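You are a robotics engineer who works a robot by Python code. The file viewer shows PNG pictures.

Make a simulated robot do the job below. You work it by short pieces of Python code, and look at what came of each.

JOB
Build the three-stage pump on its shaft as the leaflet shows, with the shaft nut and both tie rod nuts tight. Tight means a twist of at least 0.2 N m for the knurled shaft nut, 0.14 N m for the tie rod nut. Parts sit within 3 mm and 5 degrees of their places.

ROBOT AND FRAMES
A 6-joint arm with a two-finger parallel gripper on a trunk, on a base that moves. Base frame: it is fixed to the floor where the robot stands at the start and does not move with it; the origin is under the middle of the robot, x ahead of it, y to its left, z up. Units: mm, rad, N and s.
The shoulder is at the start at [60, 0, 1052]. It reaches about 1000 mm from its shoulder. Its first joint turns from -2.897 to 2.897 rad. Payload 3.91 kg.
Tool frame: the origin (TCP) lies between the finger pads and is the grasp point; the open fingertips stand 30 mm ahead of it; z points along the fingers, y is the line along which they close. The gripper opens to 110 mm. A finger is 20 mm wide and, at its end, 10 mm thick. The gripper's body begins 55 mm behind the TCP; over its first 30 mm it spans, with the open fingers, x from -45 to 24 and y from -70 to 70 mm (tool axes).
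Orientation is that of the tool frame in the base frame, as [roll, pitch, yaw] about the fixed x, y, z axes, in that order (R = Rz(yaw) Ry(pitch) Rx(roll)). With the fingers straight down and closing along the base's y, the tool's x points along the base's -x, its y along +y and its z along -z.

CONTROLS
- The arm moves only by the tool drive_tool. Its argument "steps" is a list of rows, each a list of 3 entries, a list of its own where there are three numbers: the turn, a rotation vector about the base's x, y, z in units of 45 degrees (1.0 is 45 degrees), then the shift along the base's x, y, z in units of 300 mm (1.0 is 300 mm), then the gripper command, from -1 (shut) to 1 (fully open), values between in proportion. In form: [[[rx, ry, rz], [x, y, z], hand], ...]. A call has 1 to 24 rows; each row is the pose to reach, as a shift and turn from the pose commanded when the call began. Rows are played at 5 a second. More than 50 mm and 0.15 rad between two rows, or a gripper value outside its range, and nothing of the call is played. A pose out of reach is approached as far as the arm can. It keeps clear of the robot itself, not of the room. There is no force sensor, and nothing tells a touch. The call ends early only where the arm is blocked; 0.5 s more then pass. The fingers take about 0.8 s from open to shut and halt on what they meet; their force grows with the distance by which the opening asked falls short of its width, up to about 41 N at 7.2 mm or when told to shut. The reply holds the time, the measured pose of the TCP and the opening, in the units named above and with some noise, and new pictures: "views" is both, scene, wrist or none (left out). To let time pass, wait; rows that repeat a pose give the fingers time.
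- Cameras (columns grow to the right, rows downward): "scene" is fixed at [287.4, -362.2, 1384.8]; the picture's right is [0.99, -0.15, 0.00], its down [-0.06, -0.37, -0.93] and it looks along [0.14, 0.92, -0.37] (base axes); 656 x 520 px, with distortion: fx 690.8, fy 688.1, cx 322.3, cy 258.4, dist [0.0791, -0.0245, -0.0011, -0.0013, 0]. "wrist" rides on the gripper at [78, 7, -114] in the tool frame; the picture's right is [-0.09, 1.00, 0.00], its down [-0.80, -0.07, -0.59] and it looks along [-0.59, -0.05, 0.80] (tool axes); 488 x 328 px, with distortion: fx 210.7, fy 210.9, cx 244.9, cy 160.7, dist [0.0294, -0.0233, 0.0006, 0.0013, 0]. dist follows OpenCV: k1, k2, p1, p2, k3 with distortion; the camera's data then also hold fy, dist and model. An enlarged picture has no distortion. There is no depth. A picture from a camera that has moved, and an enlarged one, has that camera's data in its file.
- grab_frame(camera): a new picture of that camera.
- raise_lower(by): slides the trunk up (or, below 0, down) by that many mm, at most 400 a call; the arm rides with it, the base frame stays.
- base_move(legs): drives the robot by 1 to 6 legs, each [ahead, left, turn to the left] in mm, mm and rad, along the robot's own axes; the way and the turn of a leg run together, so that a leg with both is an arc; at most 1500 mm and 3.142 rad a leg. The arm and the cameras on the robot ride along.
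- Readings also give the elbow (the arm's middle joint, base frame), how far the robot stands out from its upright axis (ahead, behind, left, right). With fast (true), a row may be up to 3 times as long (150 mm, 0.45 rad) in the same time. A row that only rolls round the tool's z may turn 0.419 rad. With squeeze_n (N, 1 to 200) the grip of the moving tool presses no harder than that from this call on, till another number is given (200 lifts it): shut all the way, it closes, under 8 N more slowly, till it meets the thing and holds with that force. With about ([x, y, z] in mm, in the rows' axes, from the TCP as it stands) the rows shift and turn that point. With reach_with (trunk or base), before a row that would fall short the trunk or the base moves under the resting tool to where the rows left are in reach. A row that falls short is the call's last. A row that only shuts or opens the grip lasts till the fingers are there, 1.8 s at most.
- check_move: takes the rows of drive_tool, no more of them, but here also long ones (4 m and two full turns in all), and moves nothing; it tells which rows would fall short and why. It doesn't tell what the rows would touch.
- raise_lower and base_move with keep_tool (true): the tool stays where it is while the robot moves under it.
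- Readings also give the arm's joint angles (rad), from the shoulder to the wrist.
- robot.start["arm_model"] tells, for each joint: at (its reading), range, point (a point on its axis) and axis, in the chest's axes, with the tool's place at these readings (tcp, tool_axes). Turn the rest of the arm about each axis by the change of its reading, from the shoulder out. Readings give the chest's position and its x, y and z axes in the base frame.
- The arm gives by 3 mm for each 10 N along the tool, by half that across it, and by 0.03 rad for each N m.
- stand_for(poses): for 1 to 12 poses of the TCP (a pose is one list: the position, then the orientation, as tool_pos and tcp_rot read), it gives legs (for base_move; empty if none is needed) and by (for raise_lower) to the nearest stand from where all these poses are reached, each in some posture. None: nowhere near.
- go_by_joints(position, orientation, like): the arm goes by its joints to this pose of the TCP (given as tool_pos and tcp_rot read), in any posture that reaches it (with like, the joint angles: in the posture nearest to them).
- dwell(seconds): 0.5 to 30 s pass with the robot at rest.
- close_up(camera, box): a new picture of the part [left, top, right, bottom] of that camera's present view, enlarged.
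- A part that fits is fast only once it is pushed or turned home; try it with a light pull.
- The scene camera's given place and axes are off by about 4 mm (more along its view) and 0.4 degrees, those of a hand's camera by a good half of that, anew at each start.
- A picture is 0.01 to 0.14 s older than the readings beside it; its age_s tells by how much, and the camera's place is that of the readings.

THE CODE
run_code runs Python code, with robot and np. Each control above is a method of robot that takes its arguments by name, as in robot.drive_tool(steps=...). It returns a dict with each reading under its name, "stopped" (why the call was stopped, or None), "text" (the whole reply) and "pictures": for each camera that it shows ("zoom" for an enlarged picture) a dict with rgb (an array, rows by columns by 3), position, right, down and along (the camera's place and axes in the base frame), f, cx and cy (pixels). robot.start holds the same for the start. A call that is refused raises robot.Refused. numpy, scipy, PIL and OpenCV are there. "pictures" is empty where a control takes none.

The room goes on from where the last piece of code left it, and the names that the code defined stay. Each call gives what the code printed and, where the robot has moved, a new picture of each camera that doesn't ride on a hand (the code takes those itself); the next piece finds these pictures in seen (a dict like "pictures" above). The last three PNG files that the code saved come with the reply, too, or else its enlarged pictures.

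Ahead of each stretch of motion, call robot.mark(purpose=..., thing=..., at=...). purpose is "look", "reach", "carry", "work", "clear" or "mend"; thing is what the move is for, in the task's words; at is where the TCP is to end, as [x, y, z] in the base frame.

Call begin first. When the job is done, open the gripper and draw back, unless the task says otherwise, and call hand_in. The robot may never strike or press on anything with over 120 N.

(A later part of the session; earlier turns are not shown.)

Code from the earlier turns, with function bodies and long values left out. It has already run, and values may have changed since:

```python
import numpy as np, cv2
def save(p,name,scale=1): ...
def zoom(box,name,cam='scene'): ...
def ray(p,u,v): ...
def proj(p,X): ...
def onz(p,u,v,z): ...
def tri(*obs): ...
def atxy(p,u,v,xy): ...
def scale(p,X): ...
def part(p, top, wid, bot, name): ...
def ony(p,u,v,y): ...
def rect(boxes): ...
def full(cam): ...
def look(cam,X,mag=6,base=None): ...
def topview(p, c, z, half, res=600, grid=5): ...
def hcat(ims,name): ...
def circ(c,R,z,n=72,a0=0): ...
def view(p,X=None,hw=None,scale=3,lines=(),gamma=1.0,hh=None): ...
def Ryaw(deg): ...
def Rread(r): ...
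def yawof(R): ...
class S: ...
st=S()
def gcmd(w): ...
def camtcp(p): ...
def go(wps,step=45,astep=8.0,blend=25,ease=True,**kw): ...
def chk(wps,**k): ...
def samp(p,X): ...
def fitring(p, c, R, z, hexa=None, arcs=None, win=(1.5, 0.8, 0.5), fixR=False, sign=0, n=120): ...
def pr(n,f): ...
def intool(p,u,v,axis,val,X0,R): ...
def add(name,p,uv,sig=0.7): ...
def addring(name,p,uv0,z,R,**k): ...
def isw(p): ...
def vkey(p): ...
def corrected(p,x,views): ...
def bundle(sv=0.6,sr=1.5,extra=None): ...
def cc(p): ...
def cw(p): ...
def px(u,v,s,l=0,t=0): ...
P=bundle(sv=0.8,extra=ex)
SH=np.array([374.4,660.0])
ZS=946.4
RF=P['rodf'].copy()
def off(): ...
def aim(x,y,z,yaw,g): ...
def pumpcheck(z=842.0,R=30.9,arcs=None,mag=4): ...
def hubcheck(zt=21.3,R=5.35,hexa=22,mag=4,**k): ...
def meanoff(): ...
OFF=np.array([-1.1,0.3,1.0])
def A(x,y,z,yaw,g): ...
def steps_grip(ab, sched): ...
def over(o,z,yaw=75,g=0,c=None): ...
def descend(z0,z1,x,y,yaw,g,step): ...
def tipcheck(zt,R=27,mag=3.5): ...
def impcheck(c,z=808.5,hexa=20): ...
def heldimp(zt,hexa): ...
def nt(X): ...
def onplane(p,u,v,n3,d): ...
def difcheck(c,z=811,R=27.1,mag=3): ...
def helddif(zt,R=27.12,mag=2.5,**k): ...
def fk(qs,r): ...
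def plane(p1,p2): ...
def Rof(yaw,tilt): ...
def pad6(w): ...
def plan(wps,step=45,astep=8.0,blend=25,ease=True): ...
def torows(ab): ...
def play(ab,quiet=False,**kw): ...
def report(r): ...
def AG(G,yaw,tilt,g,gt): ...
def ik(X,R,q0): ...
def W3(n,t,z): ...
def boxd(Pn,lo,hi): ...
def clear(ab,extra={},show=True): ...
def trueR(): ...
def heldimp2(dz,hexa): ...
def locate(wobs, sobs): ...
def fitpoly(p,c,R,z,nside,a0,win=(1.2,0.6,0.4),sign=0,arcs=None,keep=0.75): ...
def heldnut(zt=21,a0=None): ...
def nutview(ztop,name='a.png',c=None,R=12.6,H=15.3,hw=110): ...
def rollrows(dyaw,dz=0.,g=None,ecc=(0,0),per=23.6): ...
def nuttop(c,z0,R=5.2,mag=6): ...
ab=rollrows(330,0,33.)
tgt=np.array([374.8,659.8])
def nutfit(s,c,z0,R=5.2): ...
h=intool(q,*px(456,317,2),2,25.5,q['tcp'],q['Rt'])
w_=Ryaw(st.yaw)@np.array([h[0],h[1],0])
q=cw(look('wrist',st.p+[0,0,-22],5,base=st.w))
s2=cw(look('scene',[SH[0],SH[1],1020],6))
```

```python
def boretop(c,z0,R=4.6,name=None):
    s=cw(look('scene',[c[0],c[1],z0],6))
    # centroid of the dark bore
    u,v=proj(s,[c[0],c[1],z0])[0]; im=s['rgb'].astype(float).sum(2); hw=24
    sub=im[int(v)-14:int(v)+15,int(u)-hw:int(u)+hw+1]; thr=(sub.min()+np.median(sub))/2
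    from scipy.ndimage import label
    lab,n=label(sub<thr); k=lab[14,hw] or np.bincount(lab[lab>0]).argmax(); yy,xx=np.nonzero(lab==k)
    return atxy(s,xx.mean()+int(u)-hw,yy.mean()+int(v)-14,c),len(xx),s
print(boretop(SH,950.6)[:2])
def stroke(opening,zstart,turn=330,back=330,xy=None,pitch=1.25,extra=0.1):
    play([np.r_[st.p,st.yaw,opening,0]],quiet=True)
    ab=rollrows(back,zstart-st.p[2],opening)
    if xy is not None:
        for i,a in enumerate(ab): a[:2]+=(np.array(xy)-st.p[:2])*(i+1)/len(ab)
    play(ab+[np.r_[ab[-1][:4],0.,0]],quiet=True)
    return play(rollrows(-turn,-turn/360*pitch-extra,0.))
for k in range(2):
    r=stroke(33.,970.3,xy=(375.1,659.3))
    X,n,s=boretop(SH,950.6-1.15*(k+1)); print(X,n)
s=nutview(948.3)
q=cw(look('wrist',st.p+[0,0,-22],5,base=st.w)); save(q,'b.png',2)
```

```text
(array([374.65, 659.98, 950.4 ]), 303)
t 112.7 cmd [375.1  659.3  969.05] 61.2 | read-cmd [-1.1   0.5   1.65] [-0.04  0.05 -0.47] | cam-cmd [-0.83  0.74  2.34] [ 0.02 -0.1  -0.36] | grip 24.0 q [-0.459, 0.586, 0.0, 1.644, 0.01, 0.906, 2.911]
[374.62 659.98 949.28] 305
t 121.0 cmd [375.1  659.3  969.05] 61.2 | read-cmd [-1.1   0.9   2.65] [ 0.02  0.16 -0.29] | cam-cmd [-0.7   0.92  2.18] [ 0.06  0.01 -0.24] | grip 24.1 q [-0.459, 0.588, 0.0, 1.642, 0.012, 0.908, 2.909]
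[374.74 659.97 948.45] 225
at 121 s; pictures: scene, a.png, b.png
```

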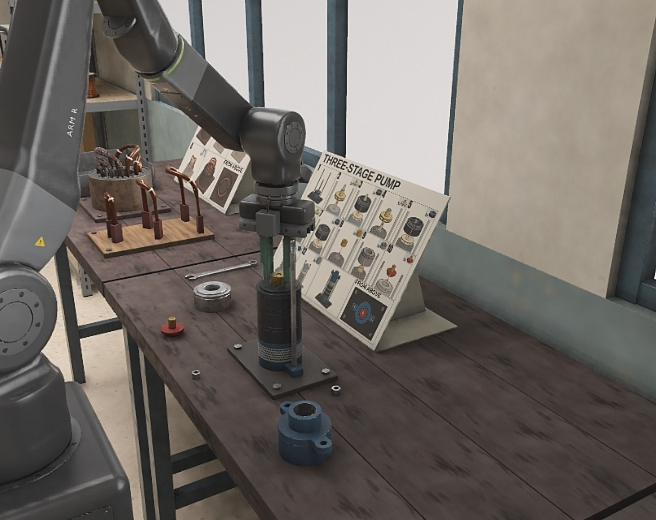

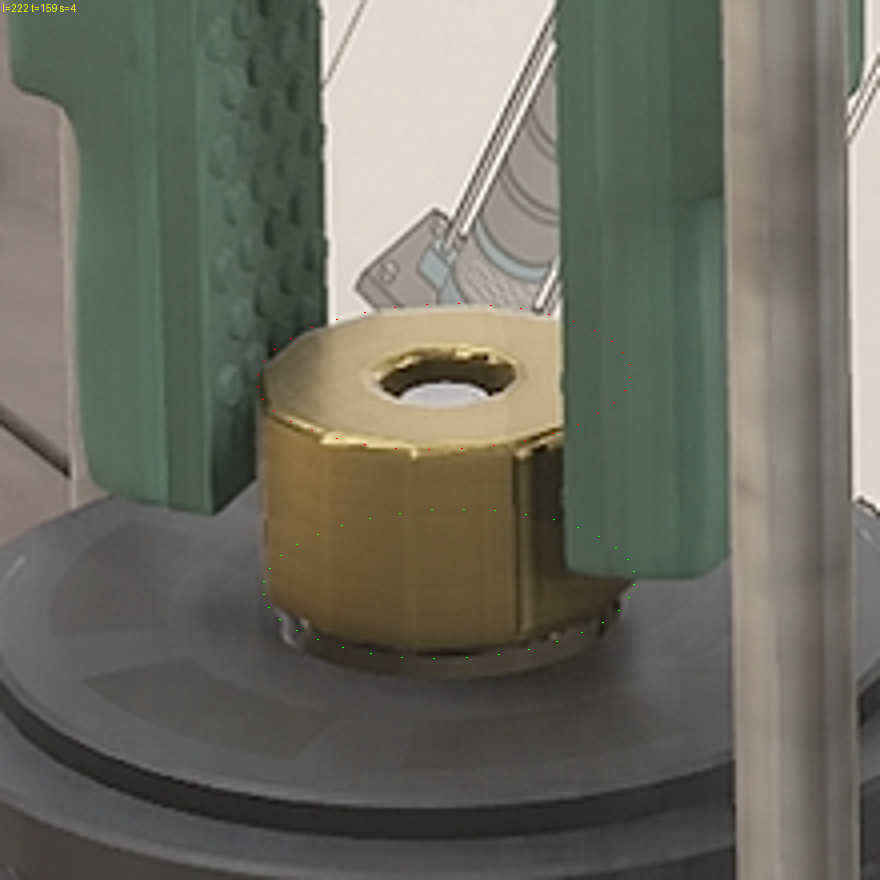

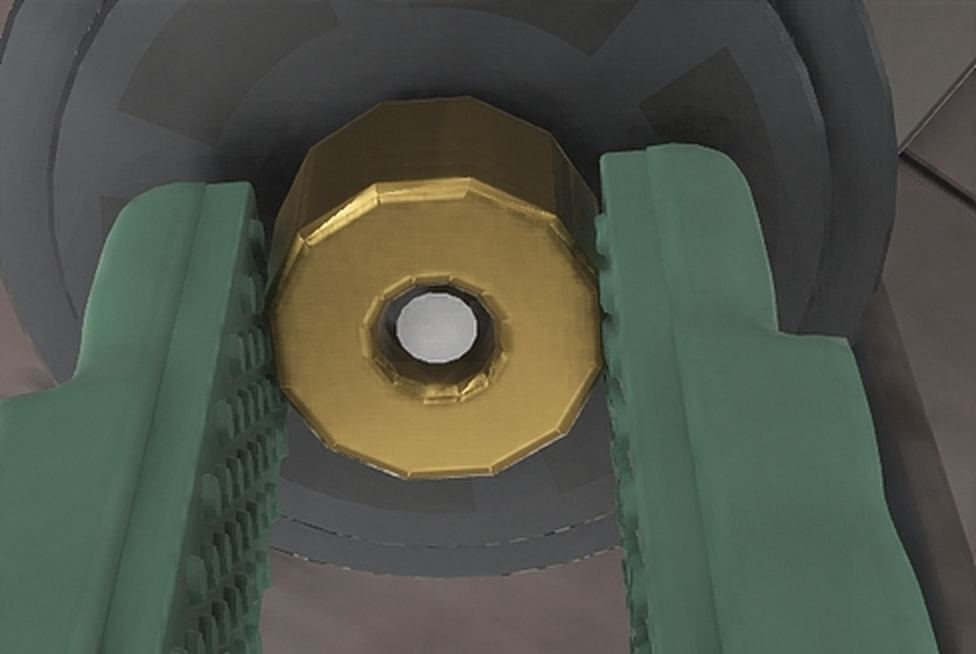

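```python
r=stroke(33.,969.9,xy=(375.1,659.3))
s=nutview(947.15)
q=cw(look('wrist',st.p+[0,0,-22],5,base=st.w)); save(q,'b.png',2)
```

```text
t 129.0 cmd [375.1  659.3  968.65] 61.2 | read-cmd [-1.2   2.    2.55] [ 0.15  0.28 -0.24] | cam-cmd [0.25 1.36 1.89] [ 0.32  0.01 -0.01] | grip 24.3 q [-0.457, 0.59, 0.0, 1.641, 0.017, 0.906, 2.901]
at 129 s; pictures: scene, a.png, b.png
```

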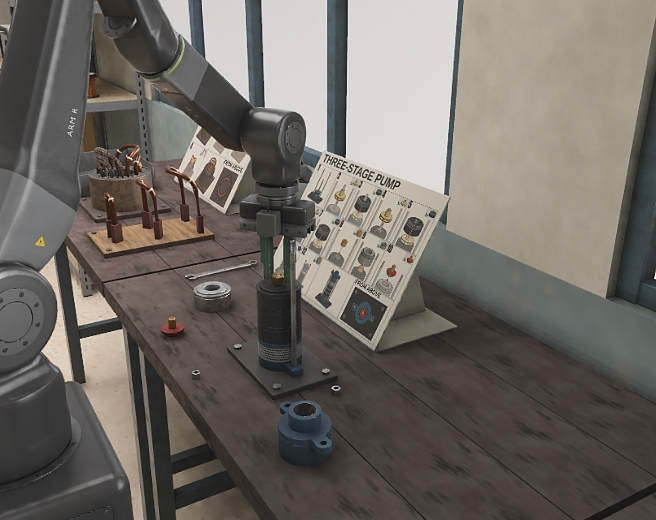

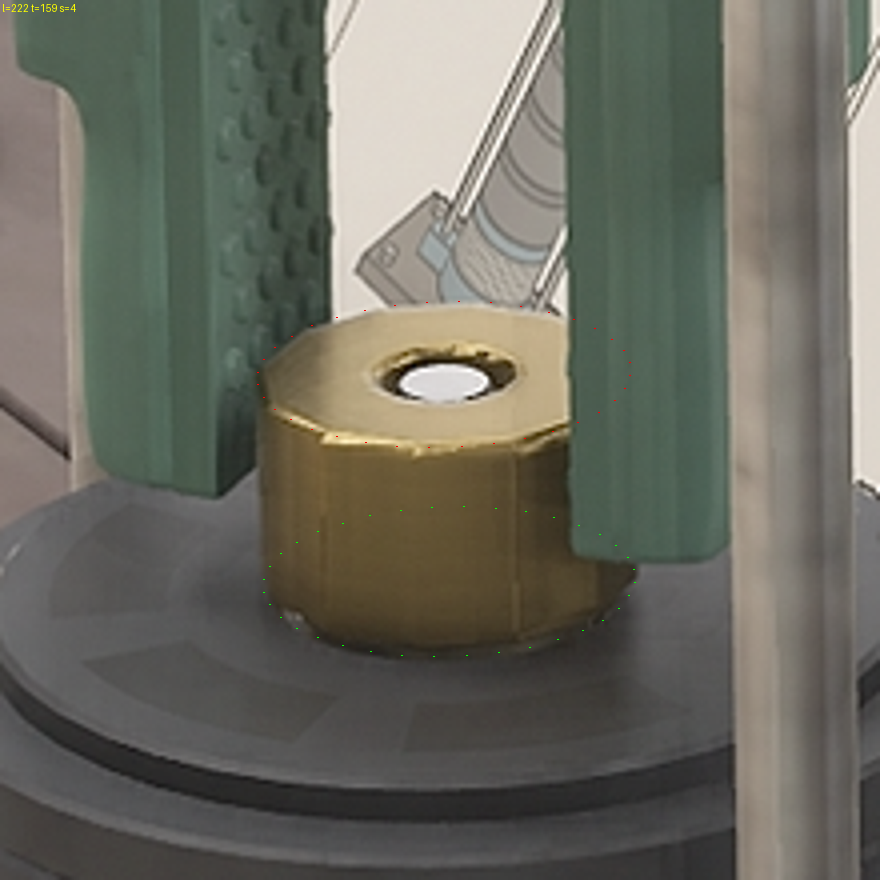

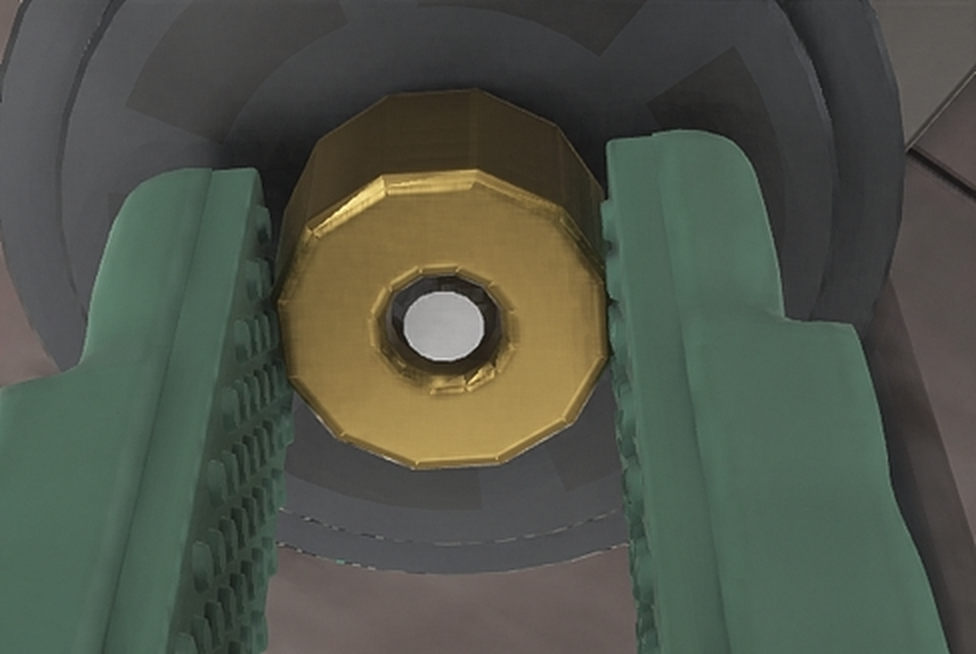

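```python
def nutrot(zt=24,nside=12,R=12.35,arcs=None):
    q=cw(look('wrist',st.p+[0,0,-zt],5,base=st.w)); y=yawof(q['Rt']); X=q['tcp']+q['Rt']@[0,0,zt]
    # edges of the top face's outline, far side (against the dark stage)
    best=None
    for a0 in (0,10,20):
        f=fitpoly(q,X,R,X[2],nside,y+a0,win=(1.5,0.8,0.4),arcs=arcs or [(y+115,y+245),(y-60,y+60)])
        if best is None or f['mad']<best['mad']: best=f
    print('   nut rel hand',round((best['hex']-y)%30-15,1),'world',round(best['hex']%30,1),'R',best['R'],'mad',best['mad']); return q
q=nutrot()
r=stroke(33.,969.4,turn=110,back=270,xy=(375.1,659.3),extra=0); q=nutrot(); ims=[view(q,scale=1.3)]
r=play(rollrows(-20,-0.05,0.,per=10)); q=nutrot(); ims.append(view(q,scale=1.3))
hcat(ims,'b.png'); s=nutview(946.7)
```

```text
nut rel hand -1.0 world 15.2 R 12.18 mad 0.052
t 135.0 cmd [375.1  659.3  969.02] 221.2 | read-cmd [-1.4   0.9   1.78] [-0.1   0.06 -0.31] | cam-cmd [-0.72  0.94  0.71] [-0.23  0.26 -0.02] | grip 24.2 q [-0.461, 0.59, 0.0, 1.641, 0.01, 0.909, 0.117]
   nut rel hand 3.0 world 29.2 R 12.3 mad 0.066
t 135.9 cmd [375.1  659.3  968.97] 201.2 | read-cmd [-1.3   0.8   1.73] [-0.09 -0.03 -0.2 ] | cam-cmd [0.36 0.45 0.62] [-0.01  0.16 -0.09] | grip 24.2 q [-0.461, 0.59, 0.0, 1.642, 0.01, 0.906, 0.466]
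   nut rel hand 3.6 world 9.7 R 12.3 mad 0.064
at 136 s; pictures: scene, b.png, a.png
```

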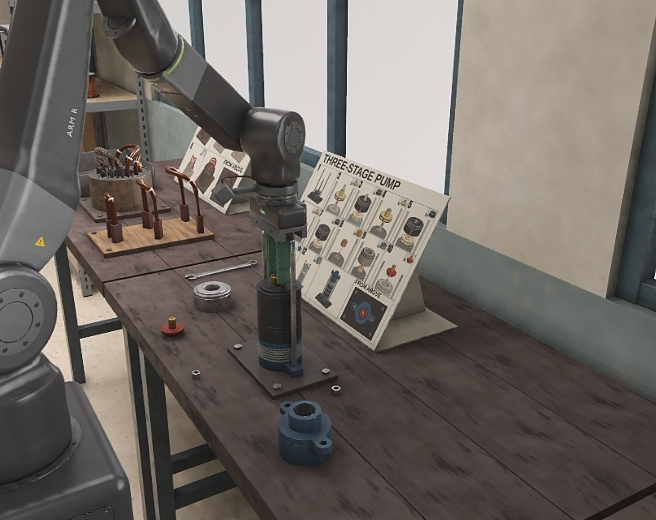

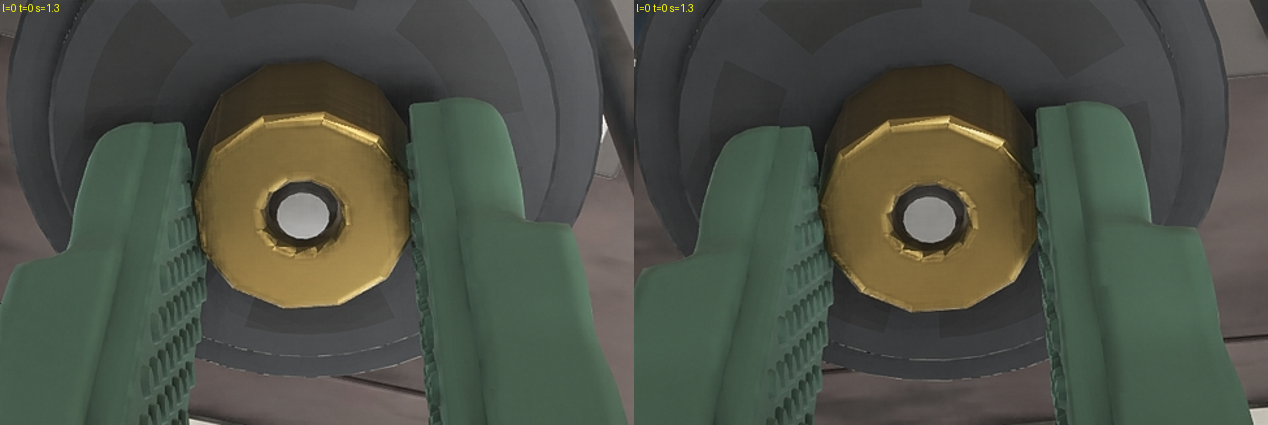

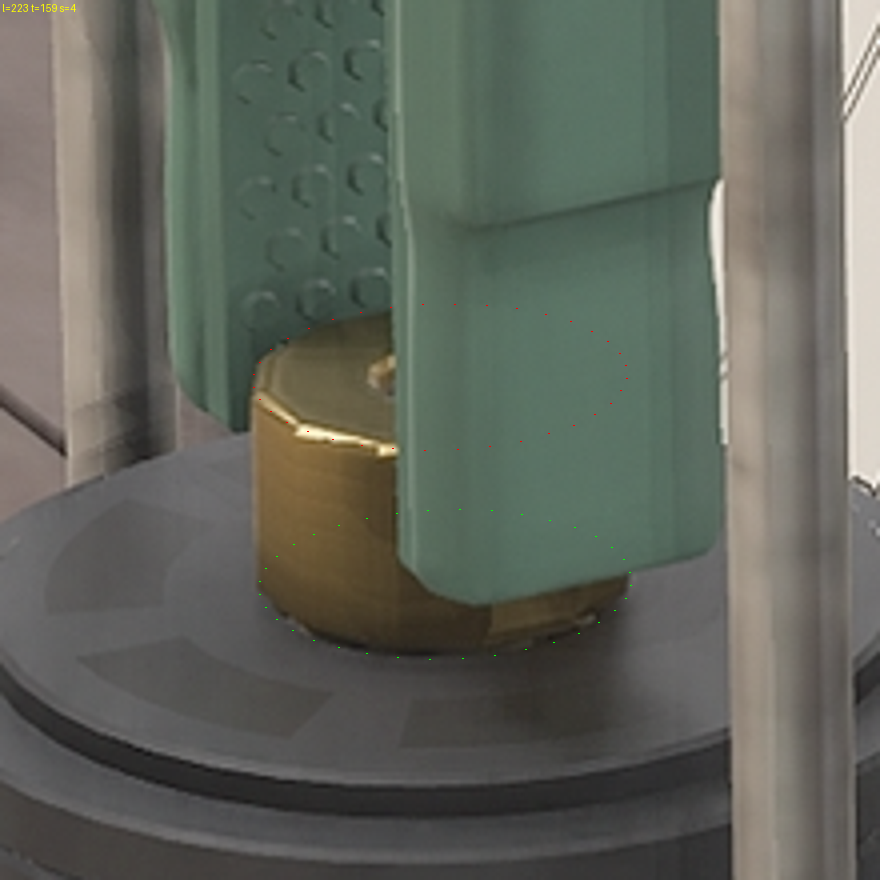

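```python
def nutrot(zt=24,R=12.3):
    q=cw(look('wrist',st.p+[0,0,-zt],5,base=st.w)); y=yawof(q['Rt']); X=q['tcp']+q['Rt']@[0,0,zt]; best=None
    for a0 in (0,10,20):
        f=fitpoly(q,X,R,X[2],12,y+a0,win=(1.5,0.8,0.4),arcs=[(y+115,y+245),(y-60,y+60)])
        if best is None or f['mad']<best['mad']: best=f
    rel=(best['hex']-y)%30-15
    print('   nut rel hand',round(rel,1),'world',round(best['hex']%30,1),'R',best['R'],'mad',best['mad']); return q,rel
ims=[]; rel0=3.6
for k in range(4):
    r=play(rollrows(-20,-0.05,0.,per=10)); q,rel=nutrot(); ims.append(view(q,scale=1.0))
    if abs(rel-rel0)>4: break
    rel0=rel
hcat(ims,'b.png')
```

```text
t 136.6 cmd [375.1  659.3  968.92] 181.2 | read-cmd [-1.2   0.9   1.68] [-0.32 -0.12  0.21] | cam-cmd [ 0.56 -0.09  1.21] [-0.18  0.14  0.17] | grip 24.2 q [-0.461, 0.59, 0.0, 1.641, 0.009, 0.909, 0.81]
   nut rel hand 5.0 world 21.4 R 12.28 mad 0.055
t 137.3 cmd [375.1  659.3  968.87] 161.2 | read-cmd [-1.2   0.7   1.73] [-0.29  0.16  0.2 ] | cam-cmd [-0.77  1.44  1.02] [-0.07  0.2   0.27] | grip 24.2 q [-0.461, 0.59, 0.0, 1.641, 0.009, 0.909, 1.157]
   nut rel hand 5.6 world 2.1 R 12.26 mad 0.059
t 138.2 cmd [375.1  659.3  968.82] 141.2 | read-cmd [-1.3   0.7   1.78] [-0.09  0.22  0.09] | cam-cmd [0.89 1.18 2.23] [0.05 0.21 0.22] | grip 24.3 q [-0.459, 0.59, 0.0, 1.641, 0.014, 0.909, 1.504]
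   nut rel hand 6.9 world 13.3 R 12.26 mad 0.052
t 139.0 cmd [375.1  659.3  968.77] 121.2 | read-cmd [-1.5   1.1   1.83] [-0.34  0.23  0.27] | cam-cmd [-0.77  0.3   2.36] [-0.28  0.22  0.36] | grip 24.4 q [-0.461, 0.592, 0.0, 1.637, 0.012, 0.915, 1.852]
   nut rel hand 6.3 world 22.9 R 12.26 mad 0.061
at 139 s; pictures: scene, b.png
```

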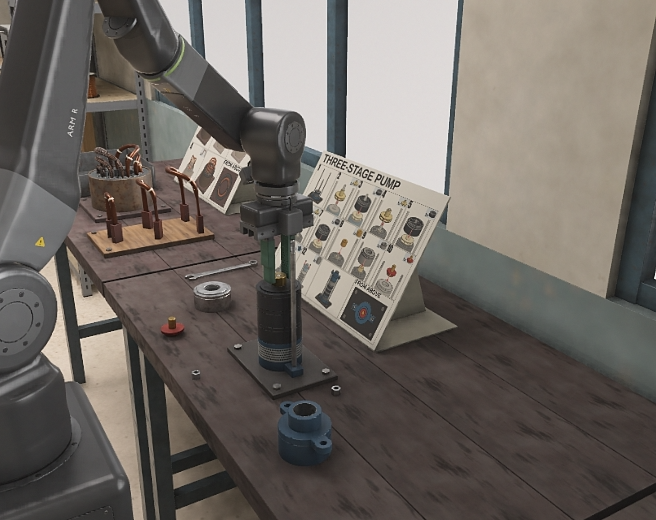

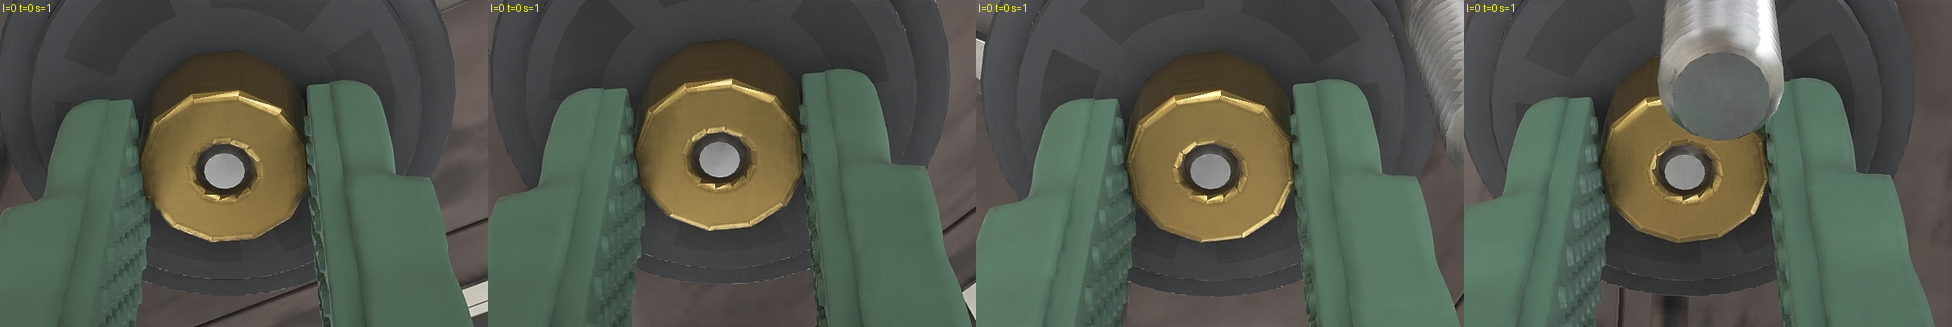

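```python
ims=[]; rel0=6.3
for k in range(3):
    r=play(rollrows(-19,-0.03,0.,per=10)); q,rel=nutrot(); ims.append(view(q,scale=1.0))
    print('   q7 lag',round(2.910-np.radians(st.yaw-61.2)-r['joint angles'][6],4))
    if abs(rel-rel0)>4: break
    rel0=rel
hcat(ims,'b.png'); s=nutview(946.5)
```

```text
t 139.7 cmd [375.1  659.3  968.74] 102.2 | read-cmd [-1.4   1.7   1.96] [-0.19  0.05 -0.16] | cam-cmd [-0.07  1.37  1.37] [-0.15 -0.01 -0.17] | grip 24.6 q [-0.463, 0.59, 0.0, 1.641, 0.009, 0.909, 2.196]
   nut rel hand -1.9 world 25.1 R 12.28 mad 0.077
   q7 lag -0.0016
at 140 s; pictures: scene, b.png, a.png
```

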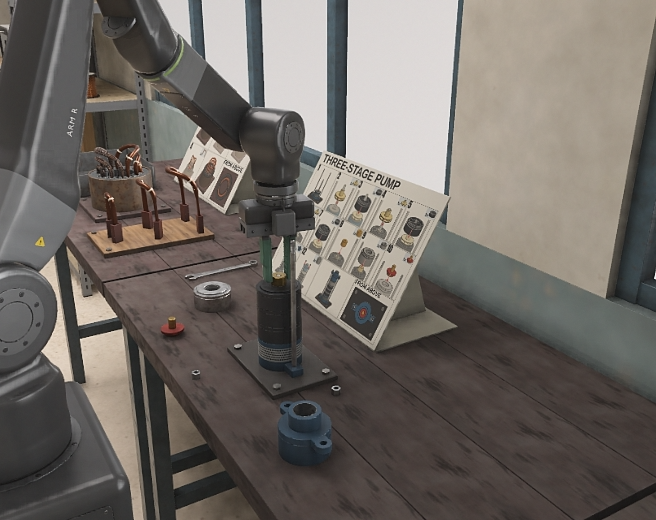

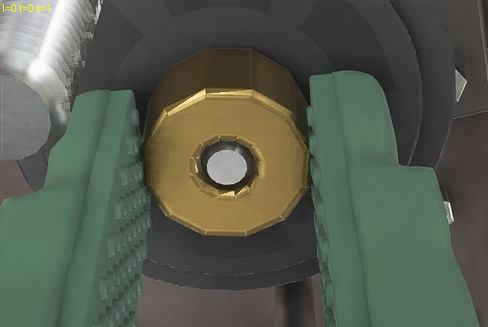

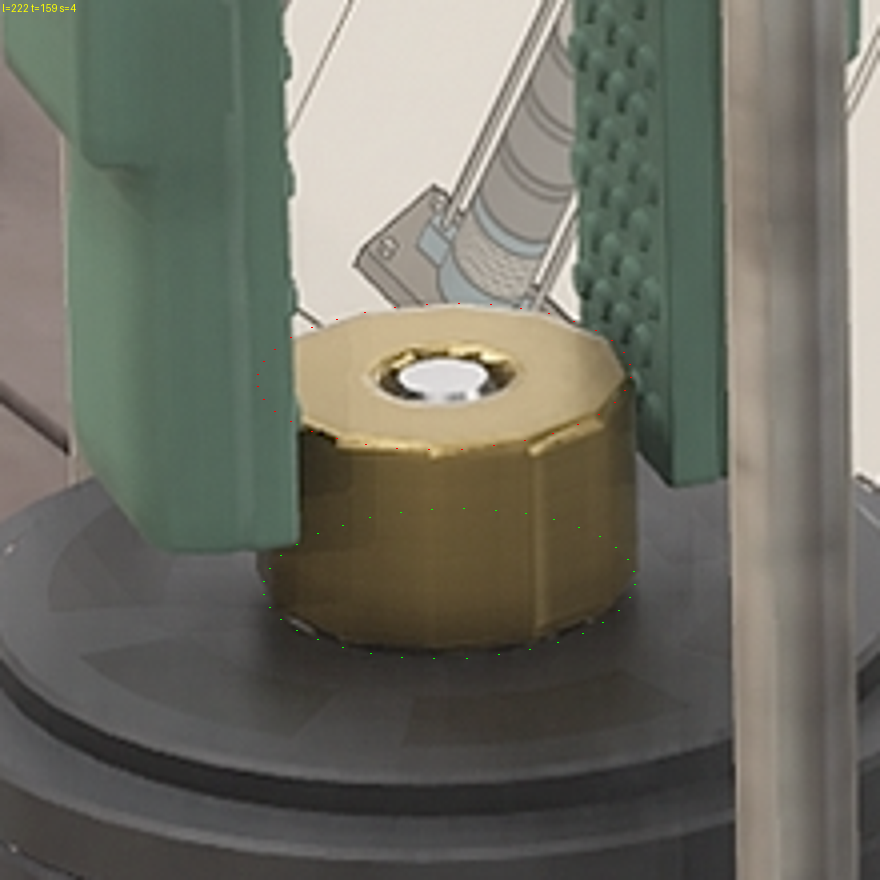

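```python
r=play(rollrows(-12,0,0.,per=4)); q,rel=nutrot()
print('   q7 lag',round(2.910-np.radians(st.yaw-61.2)-r['joint angles'][6],4))
BW=P['bowl'][:2].copy()
s=cw(look('scene',[BW[0],BW[1],800],6)); view(s,[BW[0],BW[1],800],150,4,hh=125,lines=[circ(BW,37,778.5,144),circ(BW,37,812.6,144),circ(BW,30.3,816.6,144),circ(BW,16,816.6)]).save('a.png')
VV=P['valve'][:2].copy()
s=cw(look('scene',[VV[0],VV[1],795],6)); view(s,[VV[0],VV[1],795],100,5,lines=[circ(VV,15,778.5,144),circ(VV,21,786,144),circ(VV,7,811.3),circ(VV,21,791,144)]).save('b.png')
```

```text
t 140.6 cmd [375.1  659.3  968.74] 90.2 | read-cmd [-1.3   1.4   1.86] [-0.29  0.09  0.73] | cam-cmd [-1.58  0.43  1.37] [-0.23 -0.11  0.89] | grip 24.3 q [-0.463, 0.59, 0.0, 1.641, 0.009, 0.909, 2.389]
   nut rel hand 3.9 world 20.0 R 12.1 mad 0.059
   q7 lag 0.0149
at 141 s; pictures: scene, a.png, b.png
```

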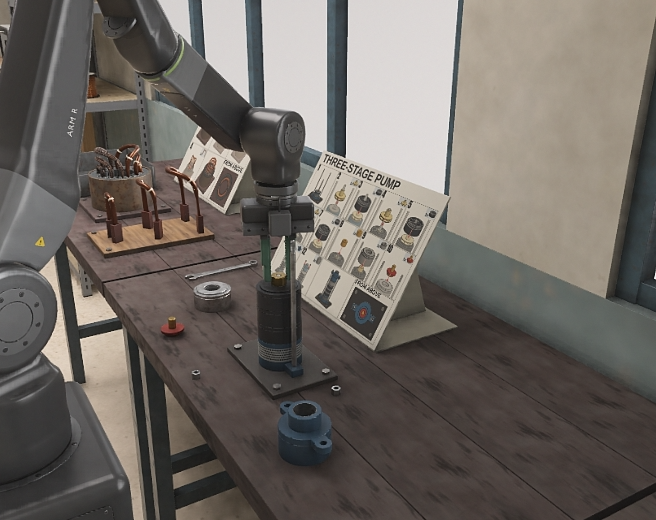

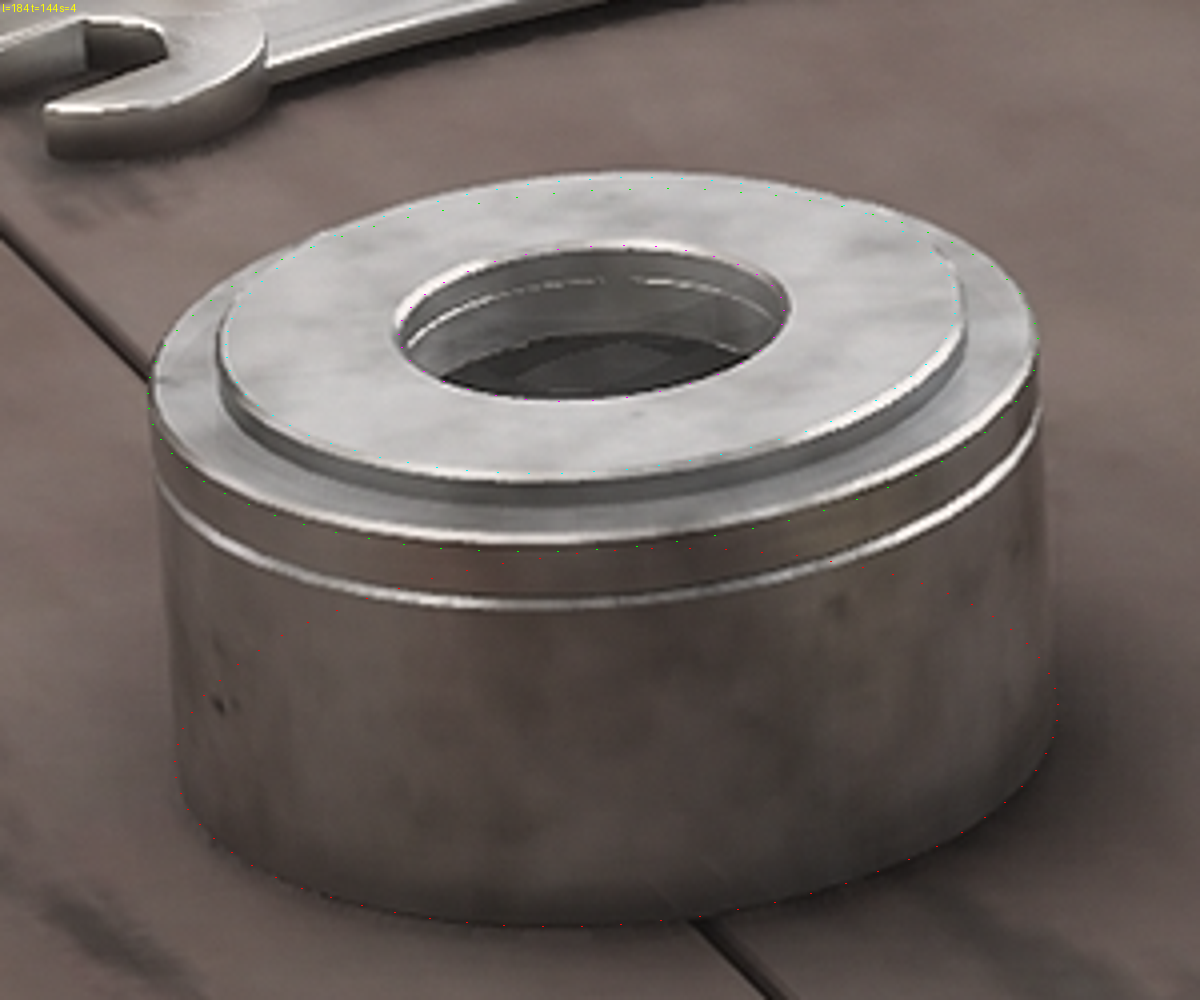

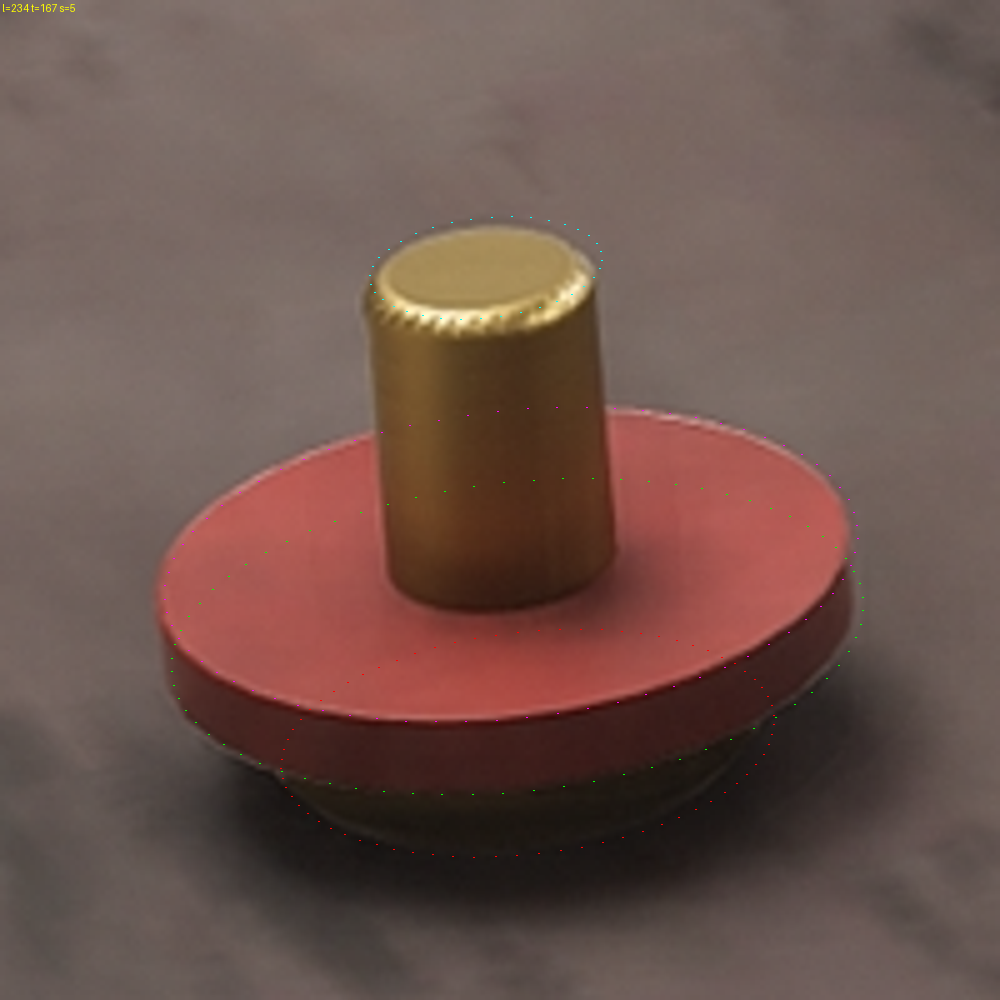

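```python
wp=[(st.p[0],st.p[1],1075,st.yaw,34),A(290,850,1040,92,94),A(BW[0],BW[1],940,92,94),A(BW[0],BW[1],870,92,94)]
ab=plan(wp,blend=[22,70,40]); k=next(i for i,a in enumerate(ab) if a[1]>750); steps_grip(ab,[(0,34),(k,94)])
clear(ab+[A(BW[0],BW[1],831,92,86)])
robot.mark(purpose='clear',thing='knurled shaft nut',at=[374.4,660,1075])
play([np.r_[st.p,st.yaw,34.]],quiet=True)
robot.mark(purpose='reach',thing='valve seat',at=[float(BW[0]),float(BW[1]),831])
r=play(ab)
def cmdframe(q):
    q2=dict(q); q2['position']=q['position']-q['tcp']+st.p+OFF; q2['tcp']=st.p+OFF; return q2
q=cmdframe(cw(look('wrist',[BW[0],BW[1],816],3,base=st.w))); save(q,'b.png',2)
f=fitring(q,BW,16.3,816.6,win=(4,2.5,1.2,0.6),sign=1); pr('hole',f)
f2=fitring(q,f['X'],30.3,816.6); pr('spigot',f2)
s=nutview(946.5)
```

```text
14 rows; near: {('rods', 'finger'): (np.float64(12.4), 4), ('rods', 'body'): (np.float64(21.3), 0), ('rods', 'box'): (np.float64(10.1), 0)} q min [-0.9   0.44  0.    1.18  0.01  0.88  2.4 ] q max [-0.46  1.06  0.    1.63  0.01  1.19  2.8 ]
t 144.4 cmd [263.48 919.37 869.  ] 92.2 | read-cmd [-1.78  1.63  1.2 ] [-0.11 -0.21 -0.47] | cam-cmd [0.26 0.16 2.08] [ 0.01 -0.23 -0.38] | grip 93.8 q [-0.894, 0.991, 0.0, 1.196, 0.003, 0.946, 2.81]
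hole [261.85 918.94 816.6 ] R 15.88 hex 0.0 n 120 mad 0.031
spigot [261.78 919.24 816.6 ] R 30.96 hex 0.0 n 120 mad 0.108
at 144 s; pictures: scene, b.png, a.png
```

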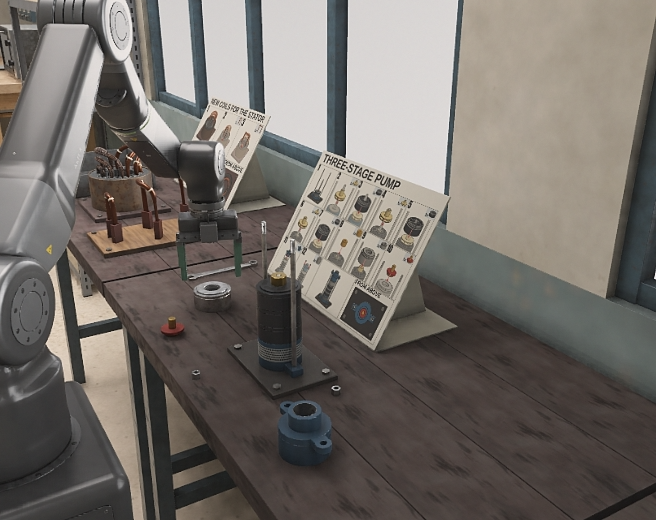

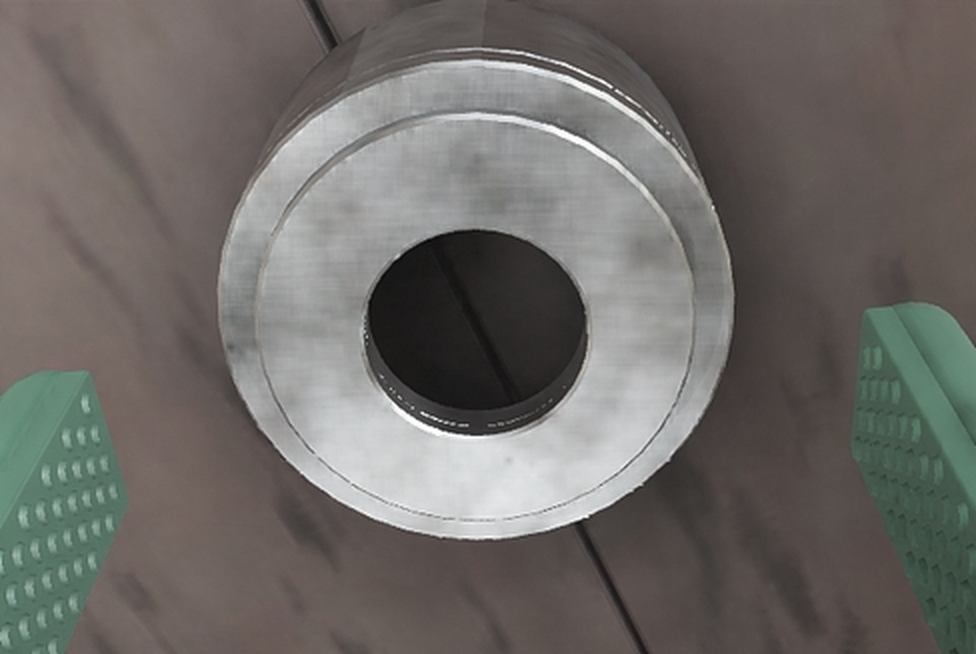

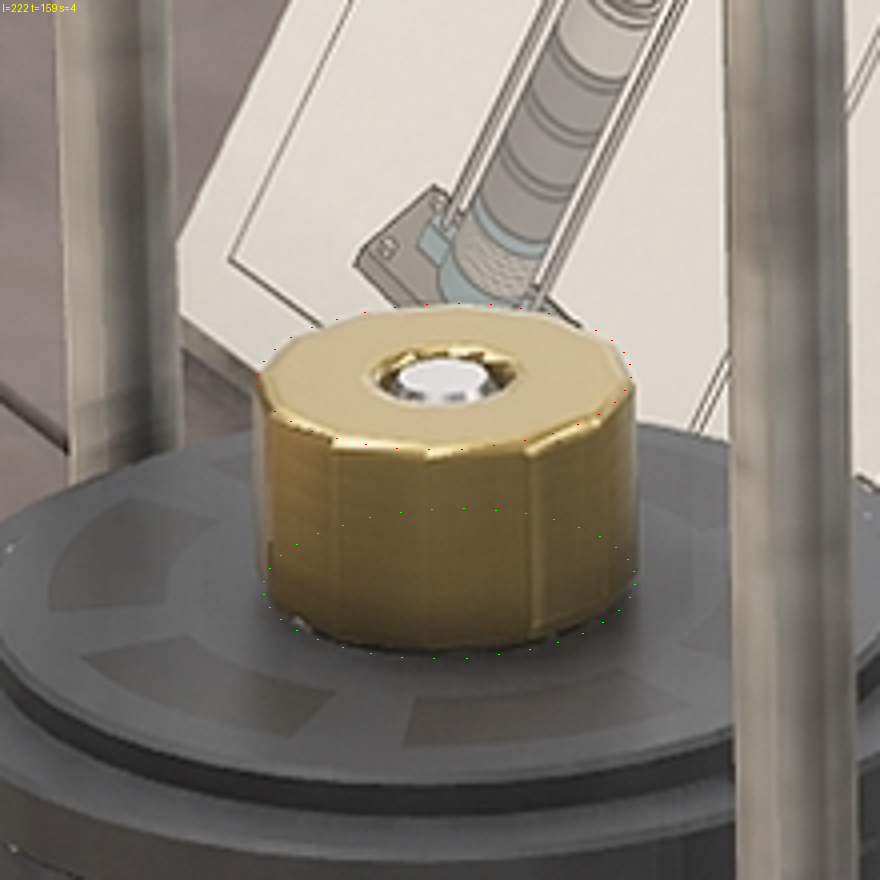

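```python
ab=plan([A(f['X'][0],f['X'][1]+0.2,830.6,92,86)],step=30); steps_grip(ab,[(0,86)])
ab+=[np.r_[ab[-1][:4],0.]]
r=play(ab)
q,h=helddif(14,R=15.9,sign=1); save(q,'c.png',1.5)
assert abs(r['grip_width']-72.5)<2 and np.hypot(*h[:2])<2 and abs(h[2]-14)<2.5
wp=[(st.p[0],st.p[1],950,st.yaw,0),A(335,760,1100,90,0),over(h,1105,88),over(h,966+h[2]+10,88)]
ab=plan(wp,blend=[60,70,25],step=42)
for a in ab: print(a)
clear(ab)
robot.mark(purpose='carry',thing='valve seat',at=[374.4,660,980])
r=play(ab)
q,h2=helddif(h[2],R=15.9,sign=1); save(q,'b.png',2)
s=cw(look('scene',[SH[0],SH[1],950],6)); zt=st.p[2]+OFF[2]-h[2]
view(s,scale=1.8,gamma=0.8,lines=[circ(SH,37,zt-38,144),circ(SH,37,zt-3.8,144),circ(SH,15.9,zt),circ(SH,37,927.2,144)]).save('a.png')
```

```text
t 146.5 cmd [262.95 918.84 829.6 ] 92.2 | read-cmd [-1.85  1.06  2.4 ] [-0.39 -0.22 -0.12] | cam-cmd [-0.08  0.86  1.85] [-0.2  -0.26 -0.11] | grip 73.3 q [-0.897, 1.056, 0.0, 1.196, 0.003, 0.885, 2.808]
zt 14 R 15.79 mad 0.04 in tool [ 0.15 -0.04 14.  ]
zt 14.88 R 15.9 mad 0.041 in tool [-0.39 -0.11 14.88]
[262.95 918.84 846.27  92.2    0.     0.  ]
[262.95 918.84 879.61  92.2    0.     0.  ]
[264.37 915.74 921.03  92.16   0.     0.  ]
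[271.08 901.16 959.25  91.98   0.     0.  ]
[282.66 875.96 990.15  91.66   0.     0.  ]
[ 295.92  847.12 1017.15   91.3     0.      0.  ]
[ 309.17  818.28 1044.15   90.94    0.      0.  ]
[ 322.67  788.63 1070.1    90.55    0.      0.  ]
[ 337.23  755.23 1090.17   90.03    0.      0.  ]
[ 352.57  718.12 1100.76   89.36    0.      0.  ]
[ 367.94  679.45 1102.82   88.59    0.      0.  ]
[ 375.62  660.09 1073.23   88.2     0.      0.  ]
[ 375.62  660.09 1031.56   88.2     0.      0.  ]
[ 375.62  660.09 1003.78   88.2     0.      0.  ]
[375.62 660.09 989.88  88.2    0.     0.  ]
15 rows; near: {('rods', 'finger'): (np.float64(29.5), 14), ('rods', 'body'): (np.float64(28.3), 14), ('rods', 'box'): (np.float64(22.4), 14)} q min [-0.89  0.42  0.    1.19  0.01  0.91  2.43] q max [-0.46  1.03  0.    1.62  0.01  1.28  2.8 ]
t 149.9 cmd [375.62 660.09 989.88] 88.2 | read-cmd [0.08 0.41 2.72] [-0.23  0.1  -0.19] | cam-cmd [1.37 0.81 3.06] [-0.1   0.08 -0.23] | grip 73.3 q [-0.457, 0.555, 0.0, 1.616, 0.01, 0.969, 2.435]
zt 14.88 R 15.99 mad 0.053 in tool [-0.24 -0.13 14.89]
zt 14.17 R 15.9 mad 0.051 in tool [ 0.19 -0.08 14.17]
at 150 s; pictures: scene, c.png, b.png, a.png
```

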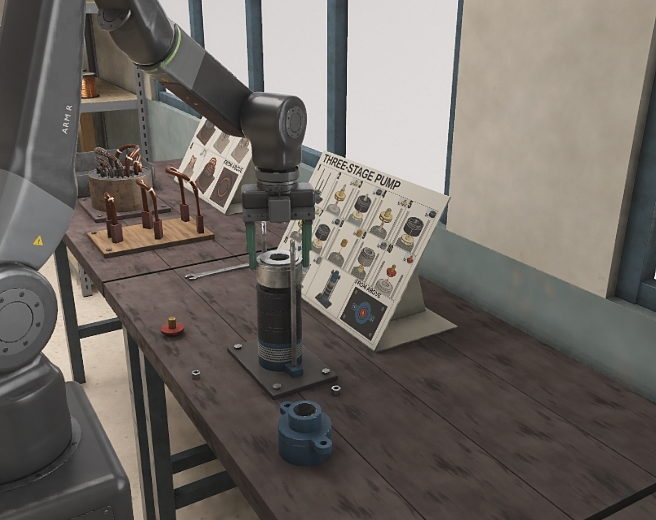

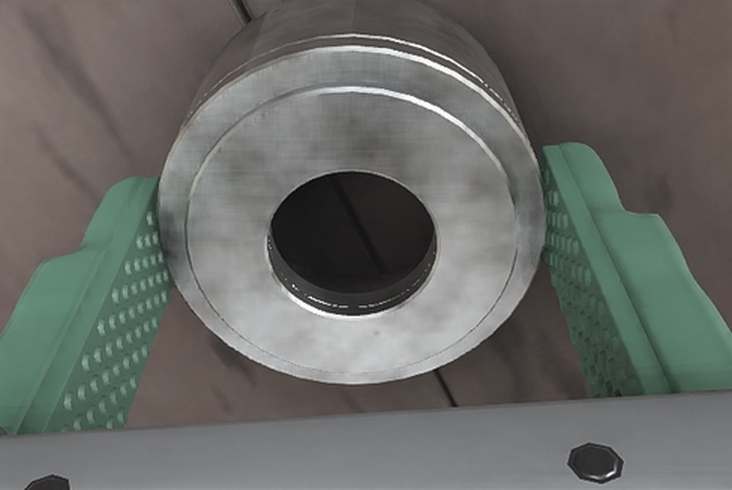

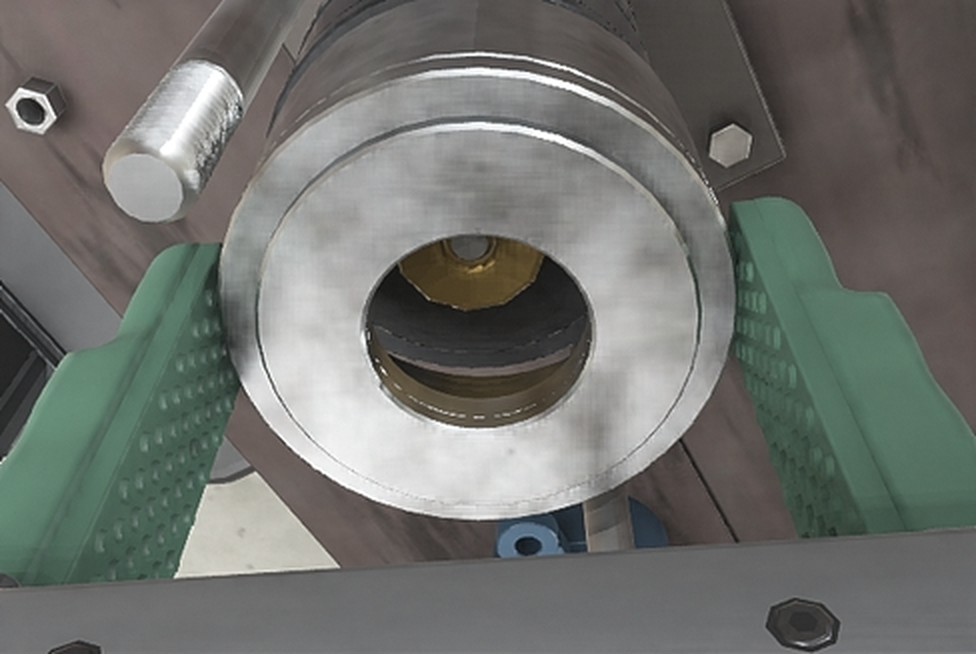

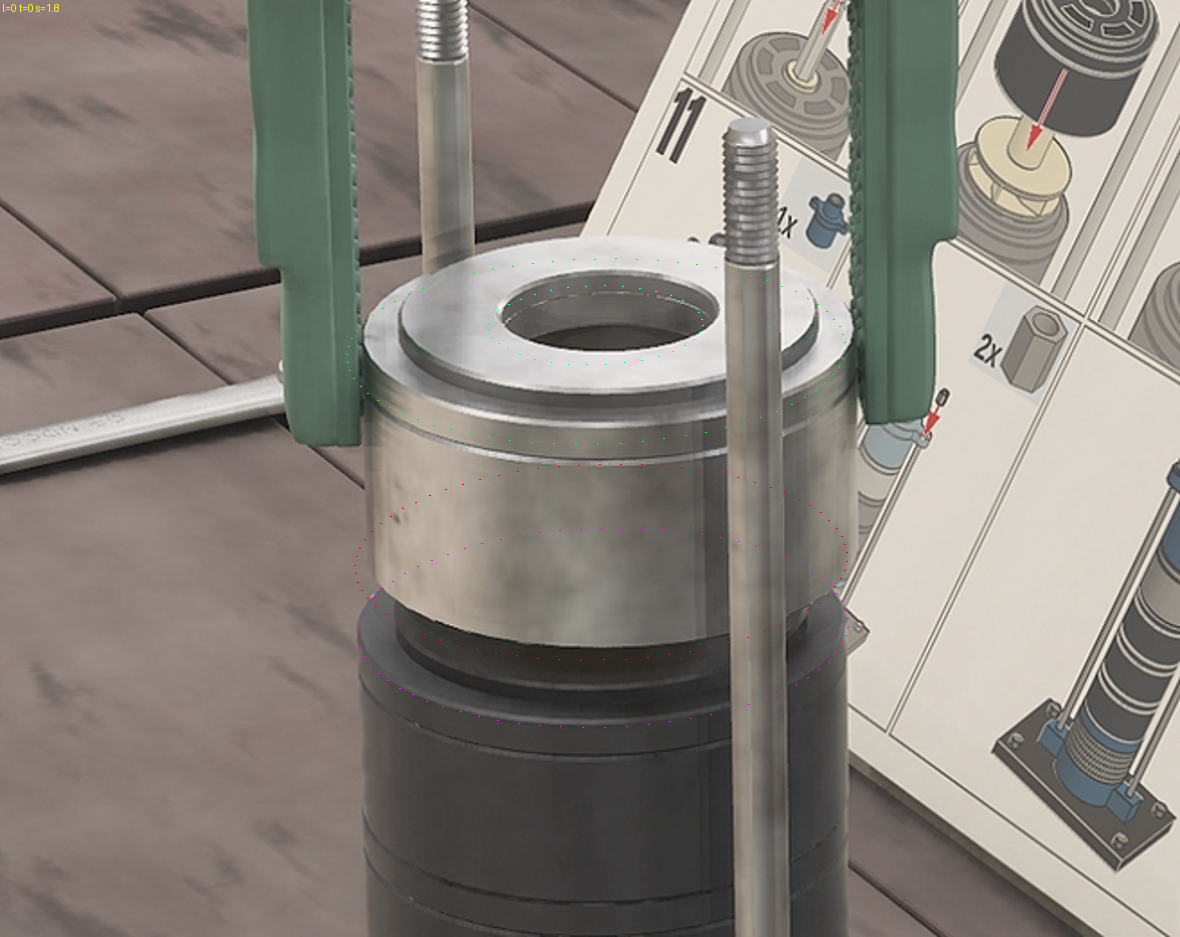

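```python
g=fitring(q,onz(q,145/2,187/2,1023.5),3.0,1023.5,win=(0.8,0.4)); pr('rod',g)
g2=fitring(q,onz(q,471/2,247/2,946.4),3.0,946.4,win=(0.8,0.4),arcs=[(170,370)],fixR=True); pr('tip',g2)
fs=fitring(s,onz(s,*px(610,311,1.8),978.5),16.0,978.5,win=(1.5,0.8,0.5),arcs=[(170,370)],fixR=True); pr('scene hole',fs)
hh=np.array([-0.1,-0.1,14.6])
X=locate([(q,g['uv'],RF),(q,g2['uv'],np.r_[SH,ZS])],[(s,fs['uv'],hh)])
top=X+q['Rt']@hh; print('top centre',top,'bottom centre',X+q['Rt']@(hh+[0,0,38]))
view(s,scale=1.8,gamma=0.8,lines=[circ(top,37,top[2]-38,144),circ(top,37,top[2]-3.8,144),circ(top,15.9,top[2])]).save('a.png')
```

```text
rod [ 355.89  705.97 1023.5 ] R 3.03 hex 0.0 n 120 mad 0.044
tip [375.14 657.84 946.4 ] R 3.0 hex 0.0 n 67 mad 0.124
scene hole [376.43 658.73 978.5 ] R 16.0 hex 0.0 n 67 mad 0.161
true tcp [376.44 661.55 991.73] minus cmd [0.81 1.46 1.84] res [ 2.83  7.34 -4.18 -7.72 -2.27  2.    1.91  1.16  0.84]
top centre [376.31 661.43 977.13] bottom centre [376.26 661.36 939.12]
at 150 s; pictures: a.png
```

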